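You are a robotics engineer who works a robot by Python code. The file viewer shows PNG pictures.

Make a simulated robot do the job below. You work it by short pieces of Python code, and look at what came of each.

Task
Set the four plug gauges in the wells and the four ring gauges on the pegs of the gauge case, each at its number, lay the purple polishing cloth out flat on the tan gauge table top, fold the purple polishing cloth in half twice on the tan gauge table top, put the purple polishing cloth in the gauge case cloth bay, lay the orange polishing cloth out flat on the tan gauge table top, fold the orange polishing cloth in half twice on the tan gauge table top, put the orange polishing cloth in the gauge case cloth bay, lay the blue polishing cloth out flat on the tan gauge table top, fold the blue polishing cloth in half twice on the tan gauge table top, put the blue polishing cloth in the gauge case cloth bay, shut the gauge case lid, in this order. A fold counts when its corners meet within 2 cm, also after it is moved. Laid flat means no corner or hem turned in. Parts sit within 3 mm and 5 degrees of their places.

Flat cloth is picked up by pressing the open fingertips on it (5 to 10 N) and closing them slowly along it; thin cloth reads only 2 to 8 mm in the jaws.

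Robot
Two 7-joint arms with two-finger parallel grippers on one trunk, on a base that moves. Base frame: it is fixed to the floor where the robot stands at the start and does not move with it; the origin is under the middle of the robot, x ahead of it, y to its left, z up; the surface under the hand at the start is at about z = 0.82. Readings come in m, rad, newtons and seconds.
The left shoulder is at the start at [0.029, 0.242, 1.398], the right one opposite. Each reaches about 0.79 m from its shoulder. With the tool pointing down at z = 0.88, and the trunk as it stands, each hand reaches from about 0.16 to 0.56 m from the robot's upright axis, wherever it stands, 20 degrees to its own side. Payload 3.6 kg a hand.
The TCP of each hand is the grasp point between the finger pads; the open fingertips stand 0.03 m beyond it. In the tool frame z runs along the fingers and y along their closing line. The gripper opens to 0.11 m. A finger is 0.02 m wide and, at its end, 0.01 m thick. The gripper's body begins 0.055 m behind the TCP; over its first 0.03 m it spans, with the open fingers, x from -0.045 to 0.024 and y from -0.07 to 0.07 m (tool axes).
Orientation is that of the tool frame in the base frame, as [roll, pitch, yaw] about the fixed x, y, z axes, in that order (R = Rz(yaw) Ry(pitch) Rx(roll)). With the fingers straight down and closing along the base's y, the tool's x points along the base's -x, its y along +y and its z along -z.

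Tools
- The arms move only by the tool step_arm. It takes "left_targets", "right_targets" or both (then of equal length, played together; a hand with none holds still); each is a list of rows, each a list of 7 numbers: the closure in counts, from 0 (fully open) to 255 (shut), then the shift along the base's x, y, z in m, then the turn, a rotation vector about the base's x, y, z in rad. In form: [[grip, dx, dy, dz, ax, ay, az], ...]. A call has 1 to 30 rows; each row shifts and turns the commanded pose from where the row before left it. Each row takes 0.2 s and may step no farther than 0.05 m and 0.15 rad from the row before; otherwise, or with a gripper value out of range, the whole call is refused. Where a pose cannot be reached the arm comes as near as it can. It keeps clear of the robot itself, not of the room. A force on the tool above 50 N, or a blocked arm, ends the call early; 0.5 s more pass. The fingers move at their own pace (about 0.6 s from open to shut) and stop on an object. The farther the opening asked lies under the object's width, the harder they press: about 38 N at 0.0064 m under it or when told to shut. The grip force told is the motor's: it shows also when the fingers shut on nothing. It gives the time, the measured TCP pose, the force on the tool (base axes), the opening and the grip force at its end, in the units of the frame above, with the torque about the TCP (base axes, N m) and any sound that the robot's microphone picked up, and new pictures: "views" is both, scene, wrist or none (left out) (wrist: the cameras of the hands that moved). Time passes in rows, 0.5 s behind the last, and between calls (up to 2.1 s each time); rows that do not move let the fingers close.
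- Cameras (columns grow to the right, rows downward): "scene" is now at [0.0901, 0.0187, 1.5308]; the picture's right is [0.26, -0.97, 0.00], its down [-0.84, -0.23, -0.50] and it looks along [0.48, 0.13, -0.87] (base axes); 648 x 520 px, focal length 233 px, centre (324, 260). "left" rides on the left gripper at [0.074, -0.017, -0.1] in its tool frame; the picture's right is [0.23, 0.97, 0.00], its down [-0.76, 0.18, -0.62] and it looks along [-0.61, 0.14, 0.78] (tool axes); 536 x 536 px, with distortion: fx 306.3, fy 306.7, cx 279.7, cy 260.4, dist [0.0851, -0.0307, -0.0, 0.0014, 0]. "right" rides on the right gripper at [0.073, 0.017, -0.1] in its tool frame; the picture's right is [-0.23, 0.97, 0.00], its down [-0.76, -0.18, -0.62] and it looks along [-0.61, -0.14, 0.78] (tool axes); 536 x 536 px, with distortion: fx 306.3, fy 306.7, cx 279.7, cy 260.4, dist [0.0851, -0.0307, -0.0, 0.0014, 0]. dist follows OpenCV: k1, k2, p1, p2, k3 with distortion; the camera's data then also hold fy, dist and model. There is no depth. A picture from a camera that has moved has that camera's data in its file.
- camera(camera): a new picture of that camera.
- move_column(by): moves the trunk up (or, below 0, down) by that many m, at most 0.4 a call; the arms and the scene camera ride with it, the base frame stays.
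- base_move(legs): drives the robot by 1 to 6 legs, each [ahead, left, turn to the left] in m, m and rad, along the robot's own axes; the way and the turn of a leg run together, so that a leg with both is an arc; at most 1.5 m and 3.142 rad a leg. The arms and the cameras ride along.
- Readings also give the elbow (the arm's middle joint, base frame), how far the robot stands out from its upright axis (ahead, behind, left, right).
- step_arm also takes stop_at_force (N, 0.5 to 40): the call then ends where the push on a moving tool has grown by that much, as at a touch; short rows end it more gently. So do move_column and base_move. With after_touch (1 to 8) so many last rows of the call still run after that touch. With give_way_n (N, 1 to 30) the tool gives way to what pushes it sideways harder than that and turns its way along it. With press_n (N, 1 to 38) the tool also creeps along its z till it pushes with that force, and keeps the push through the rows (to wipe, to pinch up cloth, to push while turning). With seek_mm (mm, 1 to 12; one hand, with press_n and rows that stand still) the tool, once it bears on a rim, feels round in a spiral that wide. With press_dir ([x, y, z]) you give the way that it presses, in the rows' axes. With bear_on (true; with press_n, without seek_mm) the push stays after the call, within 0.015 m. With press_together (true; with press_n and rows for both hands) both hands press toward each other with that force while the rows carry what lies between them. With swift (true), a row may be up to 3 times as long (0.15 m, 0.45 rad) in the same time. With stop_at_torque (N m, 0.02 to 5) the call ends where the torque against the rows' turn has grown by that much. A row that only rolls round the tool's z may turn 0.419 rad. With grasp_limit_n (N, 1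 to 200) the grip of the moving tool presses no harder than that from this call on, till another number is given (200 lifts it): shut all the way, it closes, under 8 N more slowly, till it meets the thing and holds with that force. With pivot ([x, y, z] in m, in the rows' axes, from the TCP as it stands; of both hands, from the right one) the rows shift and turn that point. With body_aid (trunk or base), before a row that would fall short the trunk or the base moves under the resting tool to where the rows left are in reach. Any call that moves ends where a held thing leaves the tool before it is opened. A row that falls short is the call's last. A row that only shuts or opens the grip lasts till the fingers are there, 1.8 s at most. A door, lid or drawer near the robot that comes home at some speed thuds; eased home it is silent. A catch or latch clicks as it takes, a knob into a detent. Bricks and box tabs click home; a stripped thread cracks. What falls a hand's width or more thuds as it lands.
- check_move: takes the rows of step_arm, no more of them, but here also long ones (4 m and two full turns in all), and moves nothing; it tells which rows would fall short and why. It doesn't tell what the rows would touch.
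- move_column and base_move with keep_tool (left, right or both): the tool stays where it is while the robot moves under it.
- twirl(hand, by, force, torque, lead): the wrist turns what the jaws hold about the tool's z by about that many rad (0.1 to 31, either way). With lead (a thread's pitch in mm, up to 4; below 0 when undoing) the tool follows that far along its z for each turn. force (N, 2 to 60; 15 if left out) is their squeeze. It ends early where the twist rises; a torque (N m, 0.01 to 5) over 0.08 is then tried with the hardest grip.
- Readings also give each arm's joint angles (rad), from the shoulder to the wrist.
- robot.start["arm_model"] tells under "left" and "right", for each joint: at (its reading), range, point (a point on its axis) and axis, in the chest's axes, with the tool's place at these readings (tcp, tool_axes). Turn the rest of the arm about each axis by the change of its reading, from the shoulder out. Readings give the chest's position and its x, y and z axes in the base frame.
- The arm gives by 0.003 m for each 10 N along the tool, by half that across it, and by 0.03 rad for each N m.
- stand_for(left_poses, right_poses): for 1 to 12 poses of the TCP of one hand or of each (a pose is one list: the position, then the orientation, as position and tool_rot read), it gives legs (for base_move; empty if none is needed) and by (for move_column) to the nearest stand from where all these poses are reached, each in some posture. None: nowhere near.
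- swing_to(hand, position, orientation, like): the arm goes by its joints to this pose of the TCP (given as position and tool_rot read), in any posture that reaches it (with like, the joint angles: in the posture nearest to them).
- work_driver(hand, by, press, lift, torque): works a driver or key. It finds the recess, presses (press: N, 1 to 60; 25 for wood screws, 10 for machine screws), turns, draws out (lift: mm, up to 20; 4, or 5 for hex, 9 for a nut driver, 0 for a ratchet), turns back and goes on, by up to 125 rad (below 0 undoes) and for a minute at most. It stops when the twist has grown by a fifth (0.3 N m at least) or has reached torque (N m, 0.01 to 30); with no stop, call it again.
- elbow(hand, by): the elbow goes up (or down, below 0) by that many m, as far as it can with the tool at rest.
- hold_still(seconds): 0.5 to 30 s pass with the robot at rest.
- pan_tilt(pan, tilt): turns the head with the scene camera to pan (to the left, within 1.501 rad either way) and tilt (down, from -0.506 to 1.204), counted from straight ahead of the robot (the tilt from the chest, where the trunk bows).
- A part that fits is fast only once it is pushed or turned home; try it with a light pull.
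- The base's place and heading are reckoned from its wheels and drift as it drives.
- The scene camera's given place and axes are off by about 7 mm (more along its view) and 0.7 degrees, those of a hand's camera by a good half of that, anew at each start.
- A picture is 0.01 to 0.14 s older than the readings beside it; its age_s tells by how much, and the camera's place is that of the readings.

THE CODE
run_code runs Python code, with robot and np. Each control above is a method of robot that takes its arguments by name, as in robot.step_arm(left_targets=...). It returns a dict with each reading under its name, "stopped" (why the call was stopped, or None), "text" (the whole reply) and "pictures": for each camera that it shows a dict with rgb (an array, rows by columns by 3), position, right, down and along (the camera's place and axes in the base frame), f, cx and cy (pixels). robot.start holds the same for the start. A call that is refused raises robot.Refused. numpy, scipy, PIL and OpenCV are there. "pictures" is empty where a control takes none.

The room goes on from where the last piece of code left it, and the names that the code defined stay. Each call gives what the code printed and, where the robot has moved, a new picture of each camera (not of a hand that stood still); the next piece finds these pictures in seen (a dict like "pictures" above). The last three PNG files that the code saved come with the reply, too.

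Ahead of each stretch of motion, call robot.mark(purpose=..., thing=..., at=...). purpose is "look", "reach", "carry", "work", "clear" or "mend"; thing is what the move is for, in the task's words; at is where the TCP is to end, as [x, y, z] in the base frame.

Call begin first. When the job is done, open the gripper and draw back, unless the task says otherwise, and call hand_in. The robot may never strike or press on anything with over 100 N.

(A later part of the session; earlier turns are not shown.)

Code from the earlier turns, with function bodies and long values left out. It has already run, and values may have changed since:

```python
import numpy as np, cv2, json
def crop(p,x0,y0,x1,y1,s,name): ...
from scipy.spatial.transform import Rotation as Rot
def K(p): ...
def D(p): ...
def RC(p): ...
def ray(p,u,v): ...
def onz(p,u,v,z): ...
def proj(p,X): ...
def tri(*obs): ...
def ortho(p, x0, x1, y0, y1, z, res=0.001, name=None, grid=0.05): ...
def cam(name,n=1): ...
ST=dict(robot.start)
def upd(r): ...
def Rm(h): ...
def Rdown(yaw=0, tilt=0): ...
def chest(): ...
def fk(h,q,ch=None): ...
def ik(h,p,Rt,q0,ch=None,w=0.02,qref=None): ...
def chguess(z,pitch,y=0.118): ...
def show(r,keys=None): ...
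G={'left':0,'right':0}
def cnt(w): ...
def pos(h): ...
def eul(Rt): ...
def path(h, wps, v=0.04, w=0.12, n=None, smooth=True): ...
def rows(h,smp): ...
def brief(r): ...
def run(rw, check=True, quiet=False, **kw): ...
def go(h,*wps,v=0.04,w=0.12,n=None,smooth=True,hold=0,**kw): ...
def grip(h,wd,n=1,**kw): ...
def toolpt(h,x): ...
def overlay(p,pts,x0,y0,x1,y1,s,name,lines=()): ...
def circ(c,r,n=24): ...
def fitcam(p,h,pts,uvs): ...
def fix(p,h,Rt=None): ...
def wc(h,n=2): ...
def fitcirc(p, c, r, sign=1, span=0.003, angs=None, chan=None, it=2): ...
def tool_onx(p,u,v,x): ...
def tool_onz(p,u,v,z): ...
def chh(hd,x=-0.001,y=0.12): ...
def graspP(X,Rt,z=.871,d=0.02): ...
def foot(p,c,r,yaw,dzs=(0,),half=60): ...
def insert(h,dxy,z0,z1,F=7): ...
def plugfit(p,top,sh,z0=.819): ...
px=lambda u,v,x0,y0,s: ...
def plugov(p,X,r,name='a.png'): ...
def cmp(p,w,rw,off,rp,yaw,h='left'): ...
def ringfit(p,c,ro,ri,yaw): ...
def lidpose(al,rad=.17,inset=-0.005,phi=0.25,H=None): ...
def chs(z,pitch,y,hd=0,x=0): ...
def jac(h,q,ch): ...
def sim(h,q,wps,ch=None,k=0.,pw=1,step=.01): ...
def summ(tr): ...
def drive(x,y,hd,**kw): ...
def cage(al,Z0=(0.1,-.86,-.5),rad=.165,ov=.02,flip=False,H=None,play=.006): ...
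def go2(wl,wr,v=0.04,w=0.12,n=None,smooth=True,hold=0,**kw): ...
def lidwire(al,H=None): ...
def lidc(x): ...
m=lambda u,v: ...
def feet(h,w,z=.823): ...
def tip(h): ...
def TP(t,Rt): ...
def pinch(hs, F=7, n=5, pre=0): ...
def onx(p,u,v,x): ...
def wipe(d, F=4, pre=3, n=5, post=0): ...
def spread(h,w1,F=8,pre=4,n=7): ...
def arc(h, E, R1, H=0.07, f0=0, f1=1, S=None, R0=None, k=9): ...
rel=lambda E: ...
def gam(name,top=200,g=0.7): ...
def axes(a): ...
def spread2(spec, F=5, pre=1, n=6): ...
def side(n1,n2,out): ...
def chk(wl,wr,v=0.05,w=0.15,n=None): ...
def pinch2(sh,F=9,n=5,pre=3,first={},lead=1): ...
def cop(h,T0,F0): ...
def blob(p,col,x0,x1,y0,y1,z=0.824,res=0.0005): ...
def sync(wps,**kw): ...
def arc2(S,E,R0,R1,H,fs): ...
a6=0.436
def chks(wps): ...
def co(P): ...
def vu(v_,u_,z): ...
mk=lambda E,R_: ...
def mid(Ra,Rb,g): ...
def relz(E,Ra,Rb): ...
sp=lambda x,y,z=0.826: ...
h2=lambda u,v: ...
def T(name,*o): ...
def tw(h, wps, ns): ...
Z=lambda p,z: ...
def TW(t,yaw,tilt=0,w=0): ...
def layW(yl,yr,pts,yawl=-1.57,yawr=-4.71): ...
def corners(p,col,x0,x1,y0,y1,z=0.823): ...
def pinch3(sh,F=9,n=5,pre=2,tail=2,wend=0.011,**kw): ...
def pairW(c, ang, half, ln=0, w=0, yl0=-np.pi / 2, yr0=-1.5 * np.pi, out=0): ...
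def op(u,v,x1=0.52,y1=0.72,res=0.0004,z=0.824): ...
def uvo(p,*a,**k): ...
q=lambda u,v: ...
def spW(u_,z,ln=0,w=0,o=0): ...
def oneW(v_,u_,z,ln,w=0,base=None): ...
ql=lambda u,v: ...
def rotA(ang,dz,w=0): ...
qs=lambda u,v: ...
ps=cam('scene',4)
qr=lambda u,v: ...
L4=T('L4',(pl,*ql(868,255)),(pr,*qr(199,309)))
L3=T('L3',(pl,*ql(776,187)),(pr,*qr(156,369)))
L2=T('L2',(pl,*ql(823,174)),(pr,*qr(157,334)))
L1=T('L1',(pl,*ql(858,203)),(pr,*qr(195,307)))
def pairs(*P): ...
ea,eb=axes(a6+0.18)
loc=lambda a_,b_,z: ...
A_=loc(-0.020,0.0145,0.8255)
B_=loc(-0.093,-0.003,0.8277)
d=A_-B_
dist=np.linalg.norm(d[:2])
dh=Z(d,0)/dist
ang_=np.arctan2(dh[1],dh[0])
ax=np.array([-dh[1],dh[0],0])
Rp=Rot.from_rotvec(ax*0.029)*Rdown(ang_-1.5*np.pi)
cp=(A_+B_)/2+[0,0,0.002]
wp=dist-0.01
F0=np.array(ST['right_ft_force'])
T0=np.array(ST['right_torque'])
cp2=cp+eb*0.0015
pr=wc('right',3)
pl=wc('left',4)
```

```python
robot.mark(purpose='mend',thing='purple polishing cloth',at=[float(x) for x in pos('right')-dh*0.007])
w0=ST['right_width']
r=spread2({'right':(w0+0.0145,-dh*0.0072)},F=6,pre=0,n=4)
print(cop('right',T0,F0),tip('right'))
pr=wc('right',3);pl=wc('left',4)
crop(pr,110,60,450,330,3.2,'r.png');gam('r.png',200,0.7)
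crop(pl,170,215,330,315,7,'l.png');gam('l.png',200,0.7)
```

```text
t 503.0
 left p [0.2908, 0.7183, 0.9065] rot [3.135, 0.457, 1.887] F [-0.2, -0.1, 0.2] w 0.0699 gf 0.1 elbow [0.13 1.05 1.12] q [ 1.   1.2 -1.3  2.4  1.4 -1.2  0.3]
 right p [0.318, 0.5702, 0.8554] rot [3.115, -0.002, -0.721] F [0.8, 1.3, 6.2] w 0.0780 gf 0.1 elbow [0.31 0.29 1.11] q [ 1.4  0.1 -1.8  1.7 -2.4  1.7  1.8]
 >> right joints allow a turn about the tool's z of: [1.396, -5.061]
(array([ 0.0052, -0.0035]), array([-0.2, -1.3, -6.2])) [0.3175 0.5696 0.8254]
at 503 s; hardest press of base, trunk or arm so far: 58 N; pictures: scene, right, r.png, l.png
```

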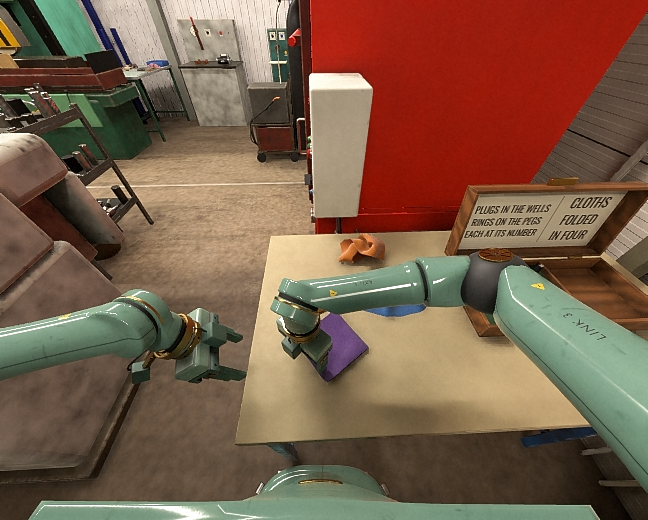

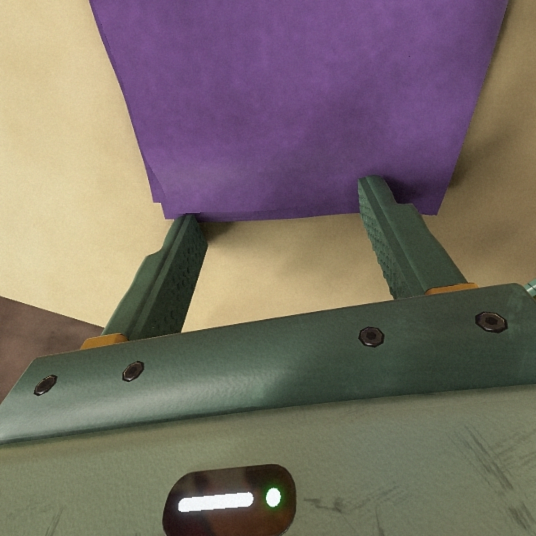

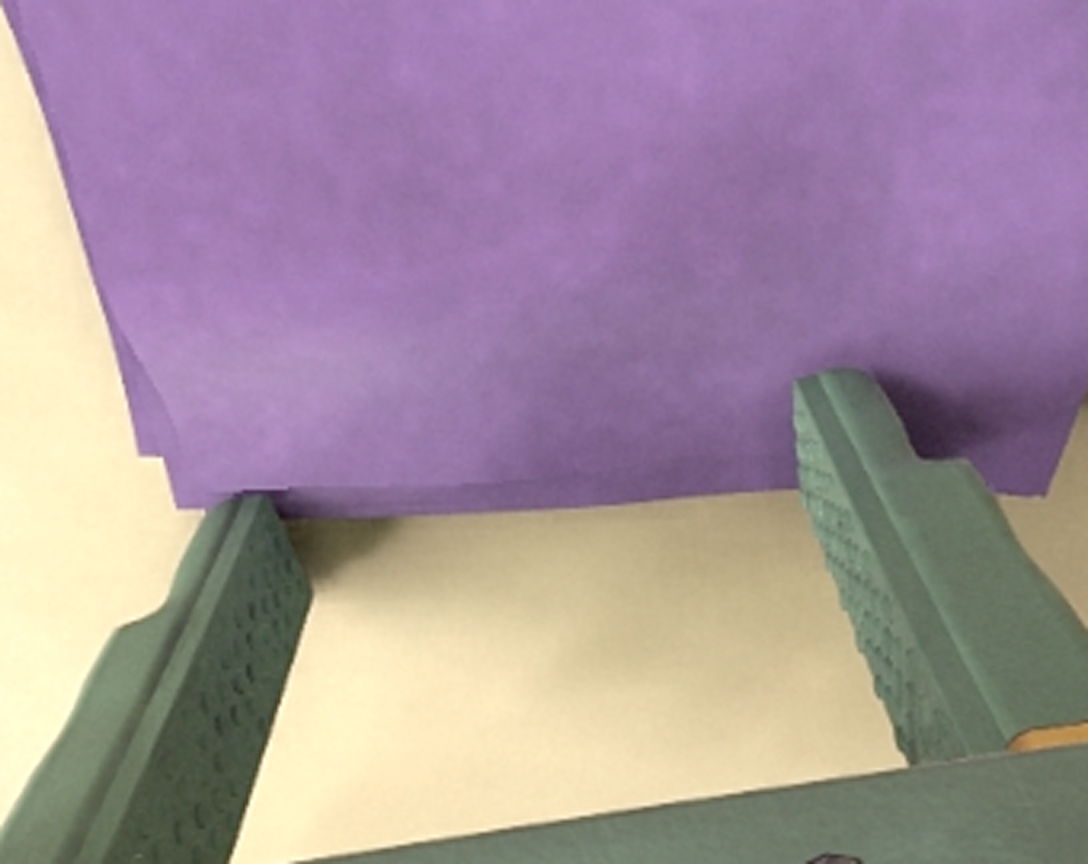

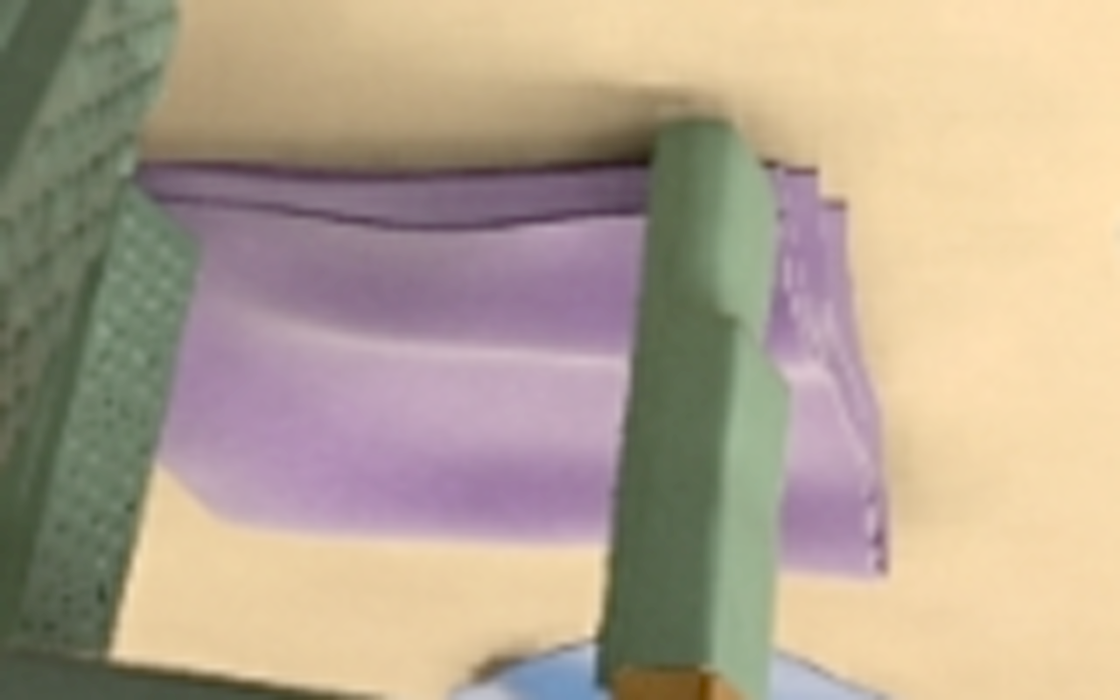

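```python
s=cam('scene',2);crop(s,0,0,648,520,2,'a.png')
```

```text
at 503 s; hardest press of base, trunk or arm so far: 58 N; pictures: a.png
```

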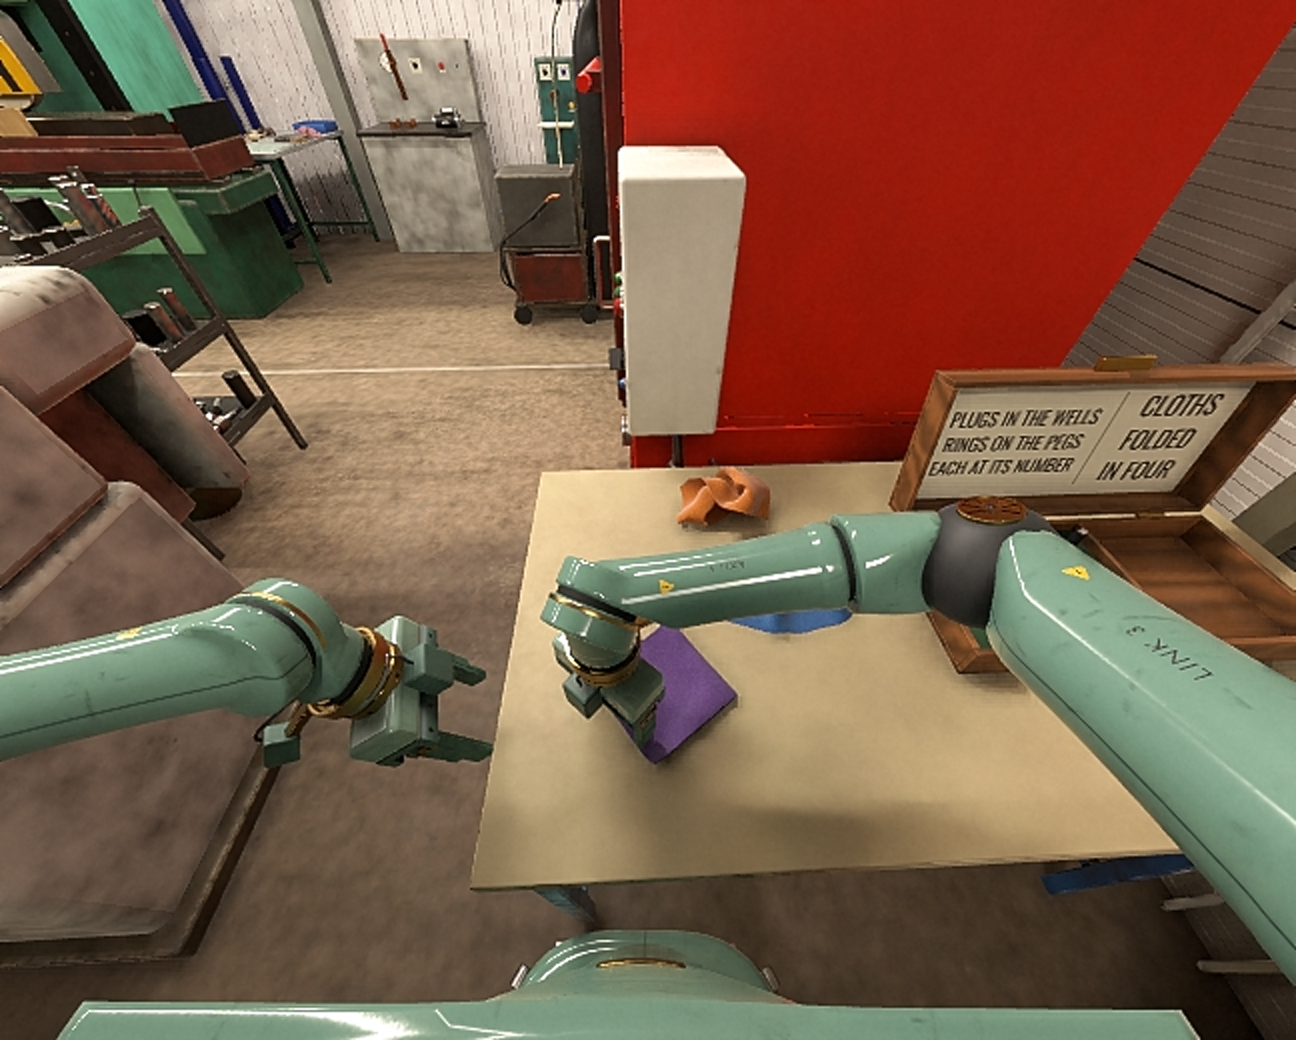

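```python
p=pos('right')+np.array([0,0,0.035])
robot.mark(purpose='clear',thing='purple polishing cloth',at=p.tolist())
go('right',(p,None,None),v=0.012,quiet=True)
pr=wc('right',3);pl=wc('left',3);s=cam('scene',3)
crop(pr,0,0,536,536,2,'a.png');crop(pl,0,0,536,536,2,'b.png')
print(tip('right'),ST['right_ft_force'])
```

```text
[0.3171 0.5689 0.8592] [-0.2, 0.1, -0.1]
at 504 s; hardest press of base, trunk or arm so far: 58 N; pictures: scene, right, a.png, b.png
```

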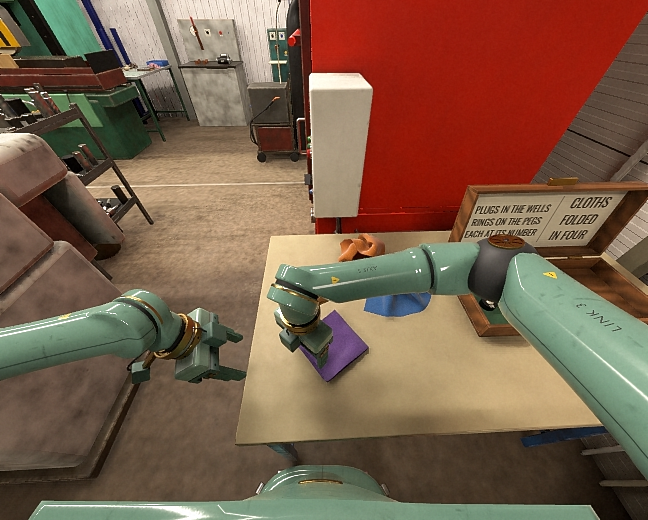

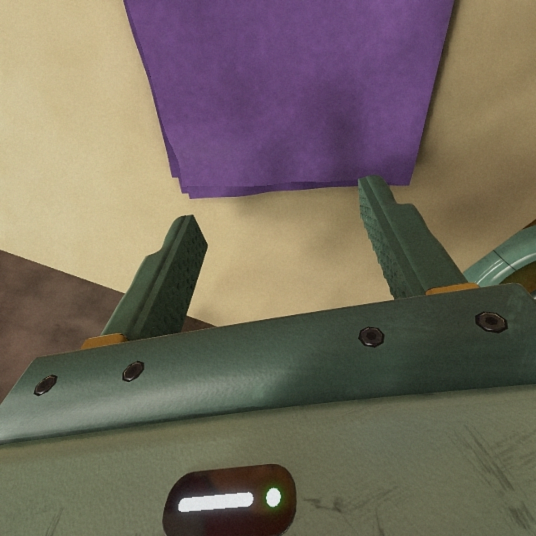

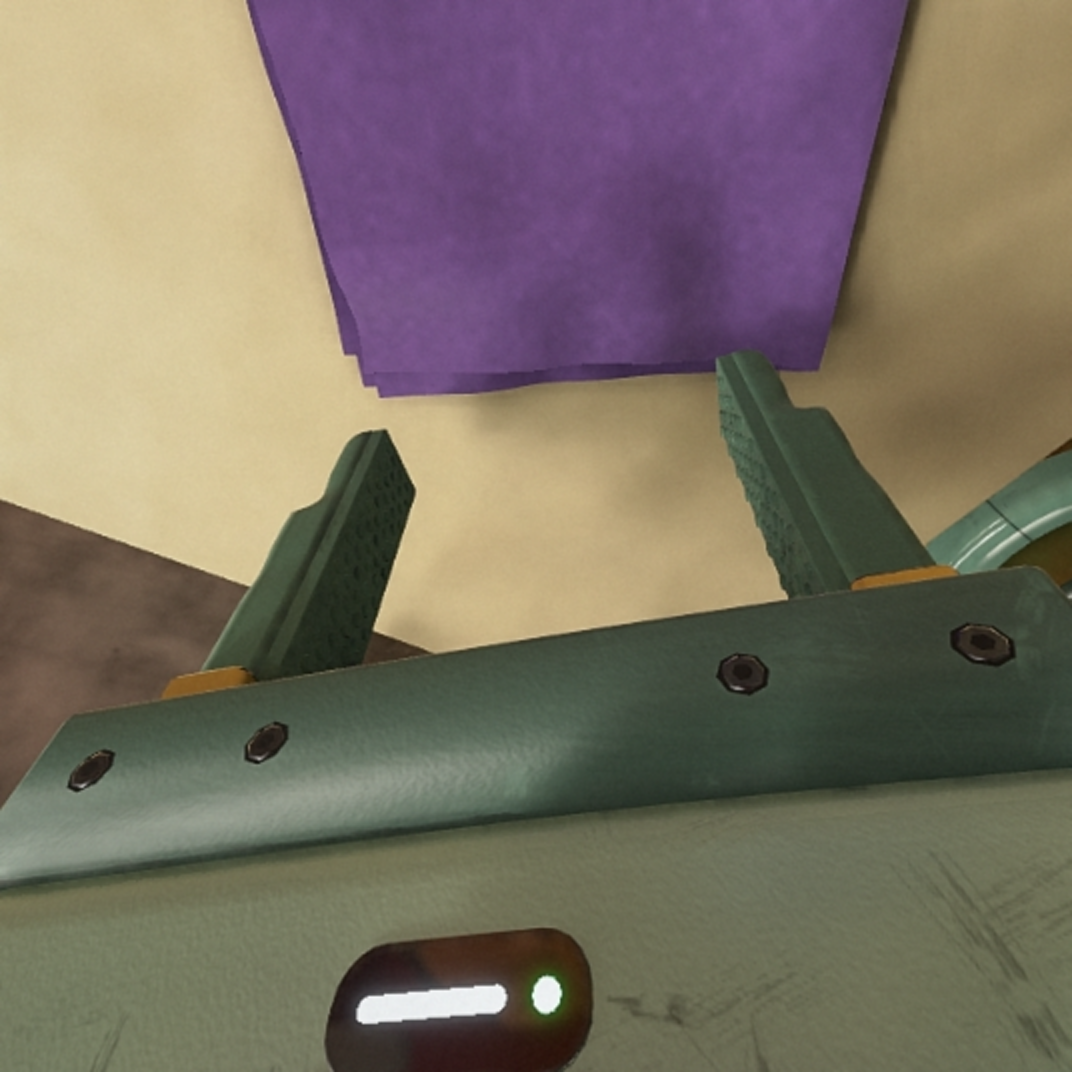

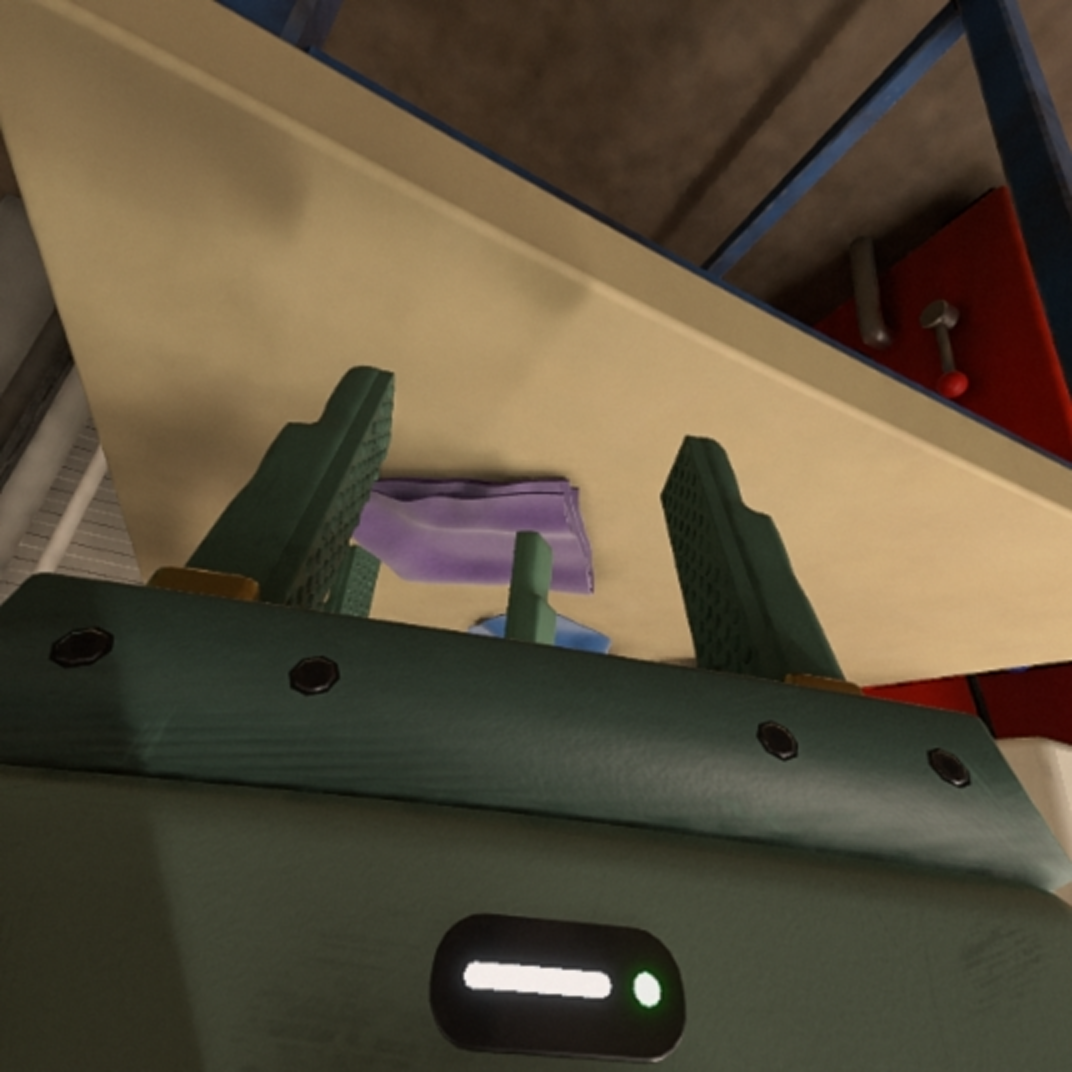

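```python
crop(pr,155,155,215,215,10,'a.png');gam('a.png',200,0.7)
crop(pl,255,220,315,280,10,'b.png');gam('b.png',200,0.7)
side('a.png','b.png','c.png')
```

```text
at 504 s; hardest press of base, trunk or arm so far: 58 N; pictures: c.png
```

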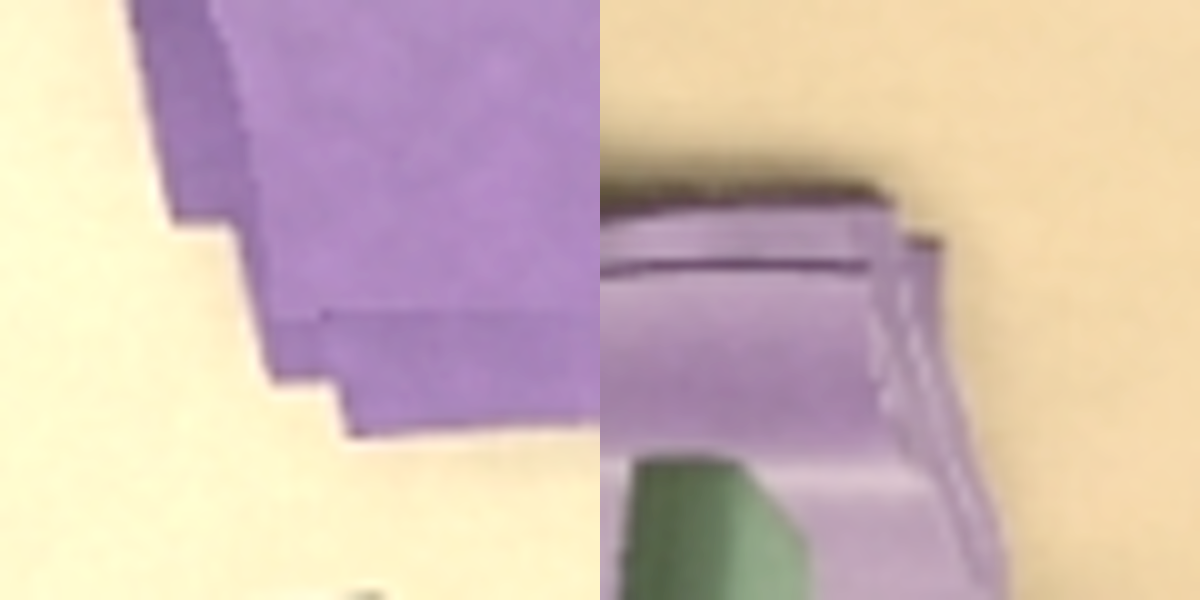

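```python
R_=lambda u,v:(pr,*px(u,v,155,155,10));L_=lambda u,v:(pl,*px(u-600,v,255,220,10))
L1=T('L1',R_(173,224),L_(942,241));L2=T('L2',R_(273,384),L_(895,208));L3=T('L3',R_(349,437),L_(876,200));L4=T('L4',R_(266,322),L_(868,268))
print(pairs(L1,L2,L3,L4))
ortho(s,0.12,0.82,-0.35,0.75,0.823,0.001,'a.png')
print(blob(s,'purple',0.2,0.5,0.38,0.7,0.828))
```

```text
L1 [0.3669 0.6013 0.8212] [0.5865 0.3901] [0.0003, 0.0003]
L2 [0.3587 0.6063 0.8227] [0.5812 0.3981] [0.0001, 0.0001]
L3 [0.3548 0.6071 0.8233] [0.578  0.4005] [0.0011, 0.0011]
L4 [0.3601 0.6007 0.8264] [0.5801 0.3924] [0.0007, 0.0007]
[0.0098, 0.0136, 0.004, 0.0087, 0.0068, 0.0089]
(array([[0.4405, 0.5065],
       [0.4125, 0.5395],
       [0.3885, 0.517 ],
       [0.3655, 0.514 ],
       [0.354 , 0.517 ],
       [0.3495, 0.5255],
       [0.319 , 0.526 ],
       [0.299 , 0.536 ],
       [0.294 , 0.5465],
       [0.322 , 0.56  ],
       [0.346 , 0.5875],
       [0.3445, 0.594 ],
       [0.268 , 0.53  ],
       [0.34  , 0.4335]]), 0.010073750000000001)
at 504 s; hardest press of base, trunk or arm so far: 58 N; pictures: a.png
```

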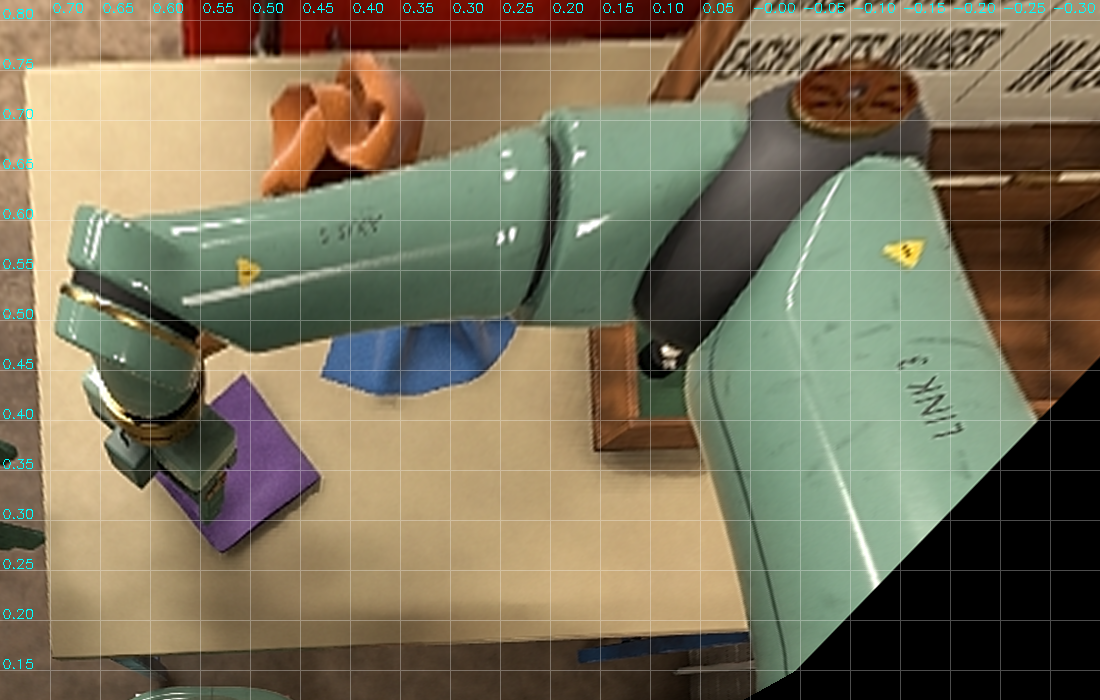

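```python
print(ST['stands out'],ST['chest position'],ST['trunk travel left (down, up)'],ST['right_joint angles'],ST['right_elbow'])
am=robot.start['arm_model']['right']
for k,v in am.items(): print(k,v)
def LR(yaw,ln,hd=0.044): # hand leaning toward the robot by ln
    return Rot.from_euler('z',hd)*Rot.from_rotvec([0,-ln,0])*Rdown(yaw)
def chk1(h,wps,**kw):
    rw=rows(h,[(np.array(p,float),R_,cnt(w_)) for p,R_,w_ in wps])
    return robot.check_move(**{h+'_targets':rw})['text']
for bx in (0,0.1,0.2):
  for y in (0.15,0.25,0.35):
    for ln in (1.0,1.45):
        w=[TW((0.3,0.4,0.88),-3.1),TW((0.22+bx,y,0.88),-2.3)]
        R1=LR(-np.pi/2,0.6);R2=LR(-np.pi/2,ln)
        w+=[(TP((0.16+bx,y,0.87),R1),R1,.05),(TP((0.13+bx,y,0.83),R2),R2,.05),(TP((0.18+bx,y,0.82),R2),R2,.05)]
        print(bx,y,ln,chk1('right',w)[:260].replace('\n',' | '))
```

```text
[0.44, 0.3, 0.58, 0.31] [-0.0028, 0.5354, 1.2128] [-0.326, 0.437] [1.45, 0.105, -1.74, 1.73, -2.36, 1.737, 1.85] [0.319, 0.2889, 1.1299]
at [2.17293, 0.20804, -1.76051, 1.76941, -1.54182, 1.70013, -2.18602]
range [[-1.15192, 2.96706], [-0.40143, 2.56563], [-2.56563, 2.56563], [0.03491, 2.51327], [-2.86234, 2.86234], [-2.86234, 2.86234], [-3.00197, 3.00197]]
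point [[0.0195, -0.1739, 0.0002], [0.0195, -0.242, 0.0002], [0.095, -0.2613, 0.0521], [0.279, -0.2784, 0.172], [0.3137, -0.1882, 0.1739], [0.3352, 0.0042, 0.1448], [0.3366, 0.0043, 0.0898]]
axis [[0.0, -1.0, -0.0002], [0.5668, 0.0002, -0.8239], [0.8061, -0.2066, 0.5545], [-0.5245, 0.1844, 0.8312], [0.1096, 0.9828, -0.1489], [-0.6892, 0.5074, -0.5173], [0.0259, 0.0018, -0.9997]]
slides [False, False, False, False, False, False, False]
tcp [0.3401, 0.0046, -0.0452]
tool_axes [[-0.9996, 0.0096, -0.0259], [0.0095, 1.0, 0.002], [0.0259, 0.0018, -0.9997]]
0 0.15 1.0 right hand would fall short: row 3, 4, 5 (row 3: joint 4 at its end (1 is at the shoulder); short by 0.062 m and 0.768 rad; another posture of the arm reaches the last pose; with body_aid the robot looks for a place from which the rows are in reach)
0 0.15 1.45 right hand would fall short: row 3, 4, 5 (row 3: joint 4 at its end (1 is at the shoulder); short by 0.062 m and 0.768 rad; another posture of the arm reaches the last pose; with body_aid the robot looks for a place from which the rows are in reach)
0 0.25 1.0 right hand would fall short: row 2, 3, 4, 5 (row 2: joint 4 at its end (1 is at the shoulder); short by 0.018 m and 0.087 rad; another posture of the arm reaches the last pose; with body_aid the robot looks for a place from which the rows are in reach)
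0 0.25 1.45 right hand would fall short: row 2, 3, 4, 5 (row 2: joint 4 at its end (1 is at the shoulder); short by 0.018 m and 0.087 rad; another posture of the arm reaches the last pose; with body_aid the robot looks for a place from which the rows are in reach)
0 0.35 1.0 right hand would fall short: row 2, 3, 4, 5 (row 2: joint 4 at its end (1 is at the shoulder); short by 0.004 m and 0.017 rad; another posture of the arm reaches the last pose; with body_aid the robot looks for a place from which the rows are in reach)
0 0.35 1.45 right hand would fall short: row 2, 3, 4, 5 (row 2: joint 4 at its end (1 is at the shoulder); short by 0.004 m and 0.017 rad; another posture of the arm reaches the last pose; with body_aid the robot looks for a place from which the rows are in reach)
0.1 0.15 1.0 every row is in reach
0.1 0.15 1.45 every row is in reach
0.1 0.25 1.0 right hand would fall short: row 3, 4, 5 (row 3: joint 4, 5 at its end (1 is at the shoulder); short by 0.037 m and 0.454 rad; another posture of the arm reaches the last pose; with body_aid the robot looks for a place from which the rows are in reach)
0.1 0.25 1.45 right hand would fall short: row 3, 4, 5 (row 3: joint 4, 5 at its end (1 is at the shoulder); short by 0.037 m and 0.454 rad; another posture of the arm reaches the last pose; with body_aid the robot looks for a place from which the rows are in reach)
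0.1 0.35 1.0 right hand would fall short: row 3, 4, 5 (row 3: joint 4, 5 at its end (1 is at the shoulder); short by 0.033 m and 0.401 rad; another posture of the arm reaches the last pose; with body_aid the robot looks for a place from which the rows are in reach)
0.1 0.35 1.45 right hand would fall short: row 3, 4, 5 (row 3: joint 4, 5 at its end (1 is at the shoulder); short by 0.033 m and 0.401 rad; another posture of the arm reaches the last pose; with body_aid the robot looks for a place from which the rows are in reach)
0.2 0.15 1.0 right hand would fall short: row 4 (row 4: joint 5 at its end (1 is at the shoulder); short by 0.062 m and 0.401 rad; another posture of the arm reaches the last pose; with body_aid the robot looks for a place from which the rows are in reach)
0.2 0.15 1.45 right hand would fall short: row 4 (row 4: joint 5 at its end (1 is at the shoulder); short by 0.074 m and 0.855 rad; another posture of the arm reaches the last pose; with body_aid the robot looks for a place from which the rows are in reach)
0.2 0.25 1.0 right hand would fall short: row 3, 4, 5 (row 3: joint 5 at its end (1 is at the shoulder); short by 0.016 m and 0.192 rad; another posture of the arm reaches the last pose; with body_aid the robot looks for a place from which the rows are in reach)
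0.2 0.25 1.45 right hand would fall short: row 3, 4, 5 (row 3: joint 5 at its end (1 is at the shoulder); short by 0.016 m and 0.192 rad; another posture of the arm reaches the last pose; with body_aid the robot looks for a place from which the rows are in reach)
0.2 0.35 1.0 right hand would fall short: row 3, 4, 5 (row 3: joint 3, 5 at its end (1 is at the shoulder); short by 0.014 m and 0.175 rad; another posture of the arm reaches the last pose; with body_aid the robot looks for a place from which the rows are in reach)
0.2 0.35 1.45 right hand would fall short: row 3, 4, 5 (row 3: joint 3, 5 at its end (1 is at the shoulder); short by 0.014 m and 0.175 rad; another posture of the arm reaches the last pose; with body_aid the robot looks for a place from which the rows are in reach)
at 504 s; hardest press of base, trunk or arm so far: 58 N; pictures: scene
```

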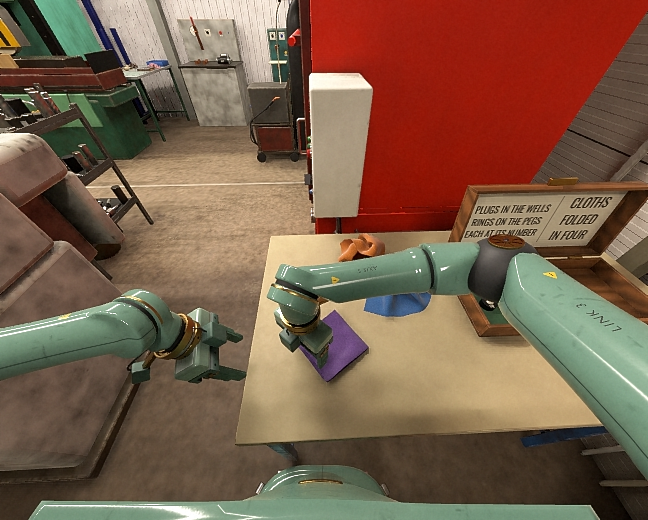

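```python
from scipy.optimize import least_squares
AM=robot.start['arm_model']
def fk(h,q,chest=None,hd=None):
    m=AM[h];Rr=np.eye(3);t=np.zeros(3);pts=[]
    for i in range(7):
        a=np.array(m['axis'][i]);p=np.array(m['point'][i]);pts.append(Rr@p+t)
        Ri=Rot.from_rotvec(a/np.linalg.norm(a)*(q[i]-m['at'][i])).as_matrix()
        t=t+Rr@(p-Ri@p);Rr=Rr@Ri
    P=Rr@np.array(m['tcp'])+t;M=Rr@np.array(m['tool_axes']).T
    C=np.array(ST['chest position'] if chest is None else chest);A=np.array(ST['chest axes']).T if hd is None else Rot.from_euler('z',hd).as_matrix()
    return C+A@P,Rot.from_matrix(A@M),[C+A@x for x in pts]
p,R_,pts=fk('right',ST['right_joint angles']);print(p,pos('right'),(R_*Rm('right').inv()).magnitude(),pts[3],ST['right_elbow'])
def ik(h,p,R_,q0,chest=None,hd=None,wq=0.002):
    lo,hi=np.array(AM[h]['range']).T;q0=np.clip(q0,lo+.031,hi-.031);c=(lo+hi)/2;hw=(hi-lo)/2
    def f(q):
        P,M,_=fk(h,q,chest,hd);return np.r_[P-p,0.2*(M*R_.inv()).as_rotvec(),wq*(q-q0),0.004*((q-c)/hw)**7]
    r=least_squares(f,q0,bounds=(lo+.03,hi-.03),max_nfev=60);P,M,pts=fk(h,r.x,chest,hd)
    return r.x,np.linalg.norm(P-p)+0.2*(M*R_.inv()).magnitude(),pts
def follow(h,wps,q0=None,chest=None,hd=None,n=4,show=True):
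    q=np.array(ST[h+'_joint angles'] if q0 is None else q0);p0,R0,_=fk(h,q,chest,hd)
    for w in wps:
        for k in range(1,n+1): q,e,pts=ik(h,p0+(w[0]-p0)*k/n,mid(R0,w[1],k/n),q,chest,hd)
        p0,R0=np.array(w[0]),w[1]
        if show: print('   ',q.round(2),round(e,4),'elbow',pts[3].round(2))
    return q
for bx,by,hdg,ln in ((-0.25,0.45,0.044,1.4),(-0.25,0.45,0.8,1.4),(-0.35,0.45,0.044,1.4),(-0.15,0.45,0.8,1.4),(-0.15,0.45,0.8,1.0),(-0.2,0.5,0.044,0.9)):
    ch=(bx+0.047,by,1.2128);print(bx,by,hdg,ln)
    R1=LR(-np.pi/2,0.6,hdg);R2=LR(-np.pi/2,ln,hdg)
    follow('right',[TW((0.22,0.4,0.88),-2.3),(TP((0.16,0.38,0.87),R1),R1),(TP((0.17,0.4,0.82),R2),R2)],chest=ch,hd=0)
```

```text
[0.3167 0.5691 0.8891] [0.3176 0.5696 0.8892] 0.0006388931565618691 [0.3186 0.2886 1.1294] [0.319, 0.2889, 1.1299]
-0.25 0.45 0.044 1.4
    [ 1.56  0.29 -1.92  1.6  -2.01  1.44  0.06] 0.0 elbow [0.12 0.15 1.2 ]
    [ 1.87  0.01 -2.49  2.22 -2.83  1.31  0.6 ] 0.001 elbow [0.12 0.22 1.28]
    [ 1.67 -0.37 -2.54  1.9  -2.83  1.81  0.61] 0.1559 elbow [0.1  0.34 1.22]
-0.25 0.45 0.8 1.4
    [ 1.56  0.29 -1.92  1.6  -2.01  1.44  0.06] 0.0 elbow [0.12 0.15 1.2 ]
    [ 1.31  0.75 -1.9   2.23 -2.83  1.07 -0.86] 0.0045 elbow [0.05 0.02 1.14]
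    [-0.17  0.48 -0.6   1.85 -1.61  0.16 -2.92] 0.0027 elbow [-0.21  0.08  0.93]
-0.35 0.45 0.044 1.4
    [ 1.49  0.12 -1.86  1.03 -1.93  1.52 -0.37] 0.0001 elbow [0.03 0.2  1.18]
    [ 1.71  0.25 -2.28  1.91 -2.73  1.22  0.12] 0.0003 elbow [0.02 0.15 1.24]
    [ 1.61 -0.28 -2.54  1.59 -2.83  1.61  0.45] 0.1489 elbow [0.01 0.31 1.2 ]
-0.15 0.45 0.8 1.4
    [ 1.6   0.33 -1.98  1.99 -2.12  1.41  0.44] 0.0 elbow [0.22 0.13 1.21]
    [ 1.3   0.79 -1.94  2.45 -2.83  1.19 -0.84] 0.0494 elbow [0.14 0.01 1.14]
    [-0.37  0.63 -0.74  2.01 -2.23 -0.14 -2.23] 0.0001 elbow [-0.16  0.04  0.96]
-0.15 0.45 0.8 1.0
    [ 1.6   0.33 -1.98  1.99 -2.12  1.41  0.44] 0.0 elbow [0.22 0.13 1.21]
    [ 1.3   0.79 -1.94  2.45 -2.83  1.19 -0.84] 0.0494 elbow [0.14 0.01 1.14]
    [-0.63 -0.   -0.21  2.27 -2.83  1.03 -2.73] 0.0024 elbow [-0.24  0.22  0.94]
-0.2 0.5 0.044 0.9
    [ 1.59  0.48 -1.97  1.9  -2.09  1.42  0.19] 0.0 elbow [0.16 0.14 1.21]
    [ 1.92  0.01 -2.54  2.4  -2.83  1.38  0.68] 0.0299 elbow [0.17 0.27 1.3 ]
    [ 1.73 -0.27 -2.54  2.18 -2.83  1.69  0.7 ] 0.091 elbow [0.16 0.36 1.24]
at 504 s; hardest press of base, trunk or arm so far: 58 N; pictures: none, as the robot has not moved
```

```python
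rng=np.random.default_rng(0)
def sols(h,p,R_,chest,hd=0,N=24):
    lo,hi=np.array(AM[h]['range']).T;out=[]
    for i in range(N):
        q0=lo+(hi-lo)*rng.uniform(.1,.9,7);q,e,pts=ik(h,p,R_,q0,chest,hd,wq=0.0003)
        if e<0.002:
            m=np.min(np.minimum(q-lo,hi-q))
            if not any(np.abs(q-o[0]).max()<0.6 for o in out): out.append((q,m,pts[3]))
    return sorted(out,key=lambda o:-o[1])
def shows(t,*a,**k):
    print(t)
    for q,m,e in sols(*a,**k)[:4]: print('    ',q.round(2),round(m,2),e.round(2))
print(ST['left_joint angles'],AM['left']['range'])
ch=np.array(ST['chest position'])
for yaw in(-np.pi/2,np.pi/2):
    R2=LR(yaw,1.45,-np.pi/2+0.044);shows('left hand, left edge yaw %.1f'%yaw,'left',TP((0.33,0.71,0.82),R2),R2,ch)
    R2=LR(yaw,1.45,0.044);shows('right hand, near edge, base -0.25 yaw %.1f'%yaw,'right',TP((0.17,0.35,0.82),R2),R2,(-0.2,0.5,1.2128))
    shows('right hand, near edge, base here yaw %.1f'%yaw,'right',TP((0.18,0.2,0.82),R2),R2,ch)
    R2=LR(yaw,0.7,0.044);shows('right hand, bay yaw %.1f'%yaw,'right',TP((0.48,-0.205,0.86),R2),R2,(0.0,0.38,1.2128))
```

```text
[0.974, 1.169, -1.318, 2.37, 1.435, -1.197, 0.258] [[-1.15192, 2.96706], [-0.40143, 2.56563], [-2.56563, 2.56563], [0.03491, 2.51327], [-2.86234, 2.86234], [-2.86234, 2.86234], [-3.00197, 3.00197]]
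left hand, left edge yaw -1.6
     [ 0.04  0.64 -0.34  1.38 -1.45  1.59 -0.77] 1.04 [0.05 0.95 0.96]
     [ 0.72  0.97 -1.61  1.38 -0.36  1.22 -1.21] 0.96 [0.15 1.02 1.06]
     [ 0.02  0.18  0.27  1.38  2.41 -2.27 -2.47] 0.45 [0.05 0.84 0.91]
     [ 1.25 -0.06  2.54  1.38  0.63  2.75 -2.79] 0.03 [0.31 0.78 1.09]
right hand, near edge, base -0.25 yaw -1.6
     [-0.45  0.22 -0.47  1.89  1.34  0.54  0.01] 0.62 [-0.29  0.2   0.92]
     [ 0.11  0.66 -1.28  1.89  1.49  1.4  -0.15] 0.62 [-0.14  0.09  0.95]
     [ 0.5   0.68 -1.77  1.89 -0.51 -1.79 -2.2 ] 0.62 [-0.06  0.08  0.98]
     [-0.55 -0.08 -0.2   1.89 -2.29 -0.18 -2.49] 0.32 [-0.32  0.29  0.93]
right hand, near edge, base here yaw -1.6
     [-0.3   1.19 -1.39  1.95  0.91  1.81  0.24] 0.56 [-0.02  0.01  1.08]
     [-0.28  1.19 -1.41  1.95 -1.08 -1.82 -1.76] 0.56 [-0.02  0.01  1.08]
     [2.58 1.99 2.07 1.95 0.91 1.66 0.33] 0.39 [-0.05  0.02  1.08]
     [ 2.58  1.99  2.07  1.95 -1.23 -1.66 -1.81] 0.39 [-0.05  0.02  1.08]
right hand, bay yaw -1.6
     [ 0.11  1.16 -0.2   1.33  1.58 -0.84  1.52] 1.18 [ 0.06 -0.15  1.09]
     [ 0.8   1.39 -1.27  1.33 -1.52  0.47 -1.95] 1.05 [ 0.09 -0.16  1.16]
     [ 0.25  1.28 -0.51  1.33 -1.81  0.67 -1.99] 1.01 [ 0.07 -0.16  1.12]
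     [ 0.85  1.39 -1.33  1.33  1.87 -0.46  1.42] 0.99 [ 0.09 -0.16  1.16]
left hand, left edge yaw 1.6
     [ 0.55  0.96 -1.36  1.38 -0.53  1.23  2.05] 0.96 [0.13 1.02 1.04]
     [ 0.    0.27  0.16  1.38  2.42 -2.12  0.57] 0.44 [0.05 0.86 0.91]
     [ 1.05  0.91 -2.14  1.38 -2.44 -1.26 -0.77] 0.42 [0.19 1.01 1.09]
     [ 1.25 -0.06  2.54  1.38  0.63  2.75  0.35] 0.03 [0.31 0.78 1.09]
right hand, near edge, base -0.25 yaw 1.6
     [-0.37  0.35 -0.61  1.89 -1.35 -0.74  0.32] 0.62 [-0.26  0.17  0.93]
     [ 0.33  0.69 -1.55  1.89 -0.67 -1.62  0.8 ] 0.62 [-0.1   0.08  0.97]
     [-0.56 -0.13 -0.16  1.89  0.36  0.14 -2.19] 0.27 [-0.32  0.3   0.94]
     [-0.58 -0.26 -0.06  1.89  2.4  -0.17  2.12] 0.14 [-0.32  0.34  0.95]
right hand, near edge, base here yaw 1.6
     [-0.18  1.2  -1.54  1.95 -1.03 -1.88  1.41] 0.56 [-0.01  0.01  1.07]
     [-0.82  1.06 -0.73  1.95  0.89  1.46 -2.7 ] 0.3 [-0.09  0.03  1.08]
     [ 2.49  2.01  2.19  1.95  0.91  1.6  -2.78] 0.22 [-0.06  0.02  1.08]
     [-0.96 -0.18  0.5   1.95  2.6  -0.87  2.7 ] 0.19 [-0.22  0.34  1.02]
right hand, bay yaw 1.6
     [ 0.1   1.12 -0.14  1.33  1.56 -0.89 -1.63] 1.18 [ 0.06 -0.14  1.08]
     [ 0.97  1.4  -1.47  1.33 -1.46  0.43  1.18] 1.09 [ 0.09 -0.16  1.17]
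     [ 0.77  1.39 -1.23  1.33  1.85 -0.48 -1.71] 1.01 [ 0.08 -0.16  1.16]
     [ 0.17  1.23 -0.35  1.33 -1.9   0.75  1.12] 0.97 [ 0.07 -0.15  1.1 ]
at 504 s; hardest press of base, trunk or arm so far: 58 N; pictures: none, as the robot has not moved
```

```python
aE=np.radians(38.3);C0=np.array([0.359,0.604,0]);ea_=-np.array([np.cos(aE),np.sin(aE),0]);eb_=np.array([np.sin(aE),-np.cos(aE),0])
PP=C0+0.05*ea_+0.06*eb_;yw0=aE-np.pi/2-np.pi;yw1=0.044-np.pi
print(PP,yw0,yw1)
print(chk1('right',[TW(Z(PP,0.85),yw0,0,.05),TW(Z(PP,0.826),yw0,0,.05),TW((0.28,0.40,0.826),(yw0+yw1)/2,0,.05),TW((0.23,0.28,0.826),yw1,0,.05),TW((0.207,0.18,0.826),yw1,0,.05),TW((0.207,0.16,0.87),yw1,0,.05)]))
robot.mark(purpose='reach',thing='purple polishing cloth',at=Z(PP,0.856).tolist())
go('right',TW(Z(PP,0.855),yw0,0,.05),TW(Z(PP,0.832),yw0,0,.05),v=0.016,quiet=True)
F0=np.array(ST['right_ft_force']);T0=np.array(ST['right_torque'])
r=wipe({'right':(0,0)},F=4,pre=4,n=1)
print(tip('right'),cop('right',T0,F0))
pr0=wc('right',2);pl0=wc('left',2)
crop(pr0,0,0,536,536,2,'a.png');crop(pl0,150,200,350,330,5,'b.png')
```

```text
[0.3569 0.5259 0.    ] -4.043927876870861 -3.097592653589793
every row is in reach
t 507.3
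 left p [0.2908, 0.7181, 0.9066] rot [3.135, 0.457, 1.887] F [-0.1, 0.1, 0.2] w 0.0699 gf 0.0 elbow [0.13 1.05 1.12] q [ 1.   1.2 -1.3  2.4  1.4 -1.2  0.3]
 right p [0.357, 0.526, 0.8567] rot [3.142, 0.004, -0.895] F [-0.3, -1.1, 3.5] w 0.0499 gf 0.0 elbow [0.31 0.25 1.11] q [ 1.4  0.2 -1.7  1.7 -2.4  1.7  1.9]
 >> right joints allow a turn about the tool's z of: [1.396, -5.236]
[0.3569 0.5261 0.8267] (array([-0.0171, -0.0405]), array([ 0.9,  0.8, -3.5]))
at 507 s; hardest press of base, trunk or arm so far: 58 N; pictures: scene, right, a.png, b.png
```

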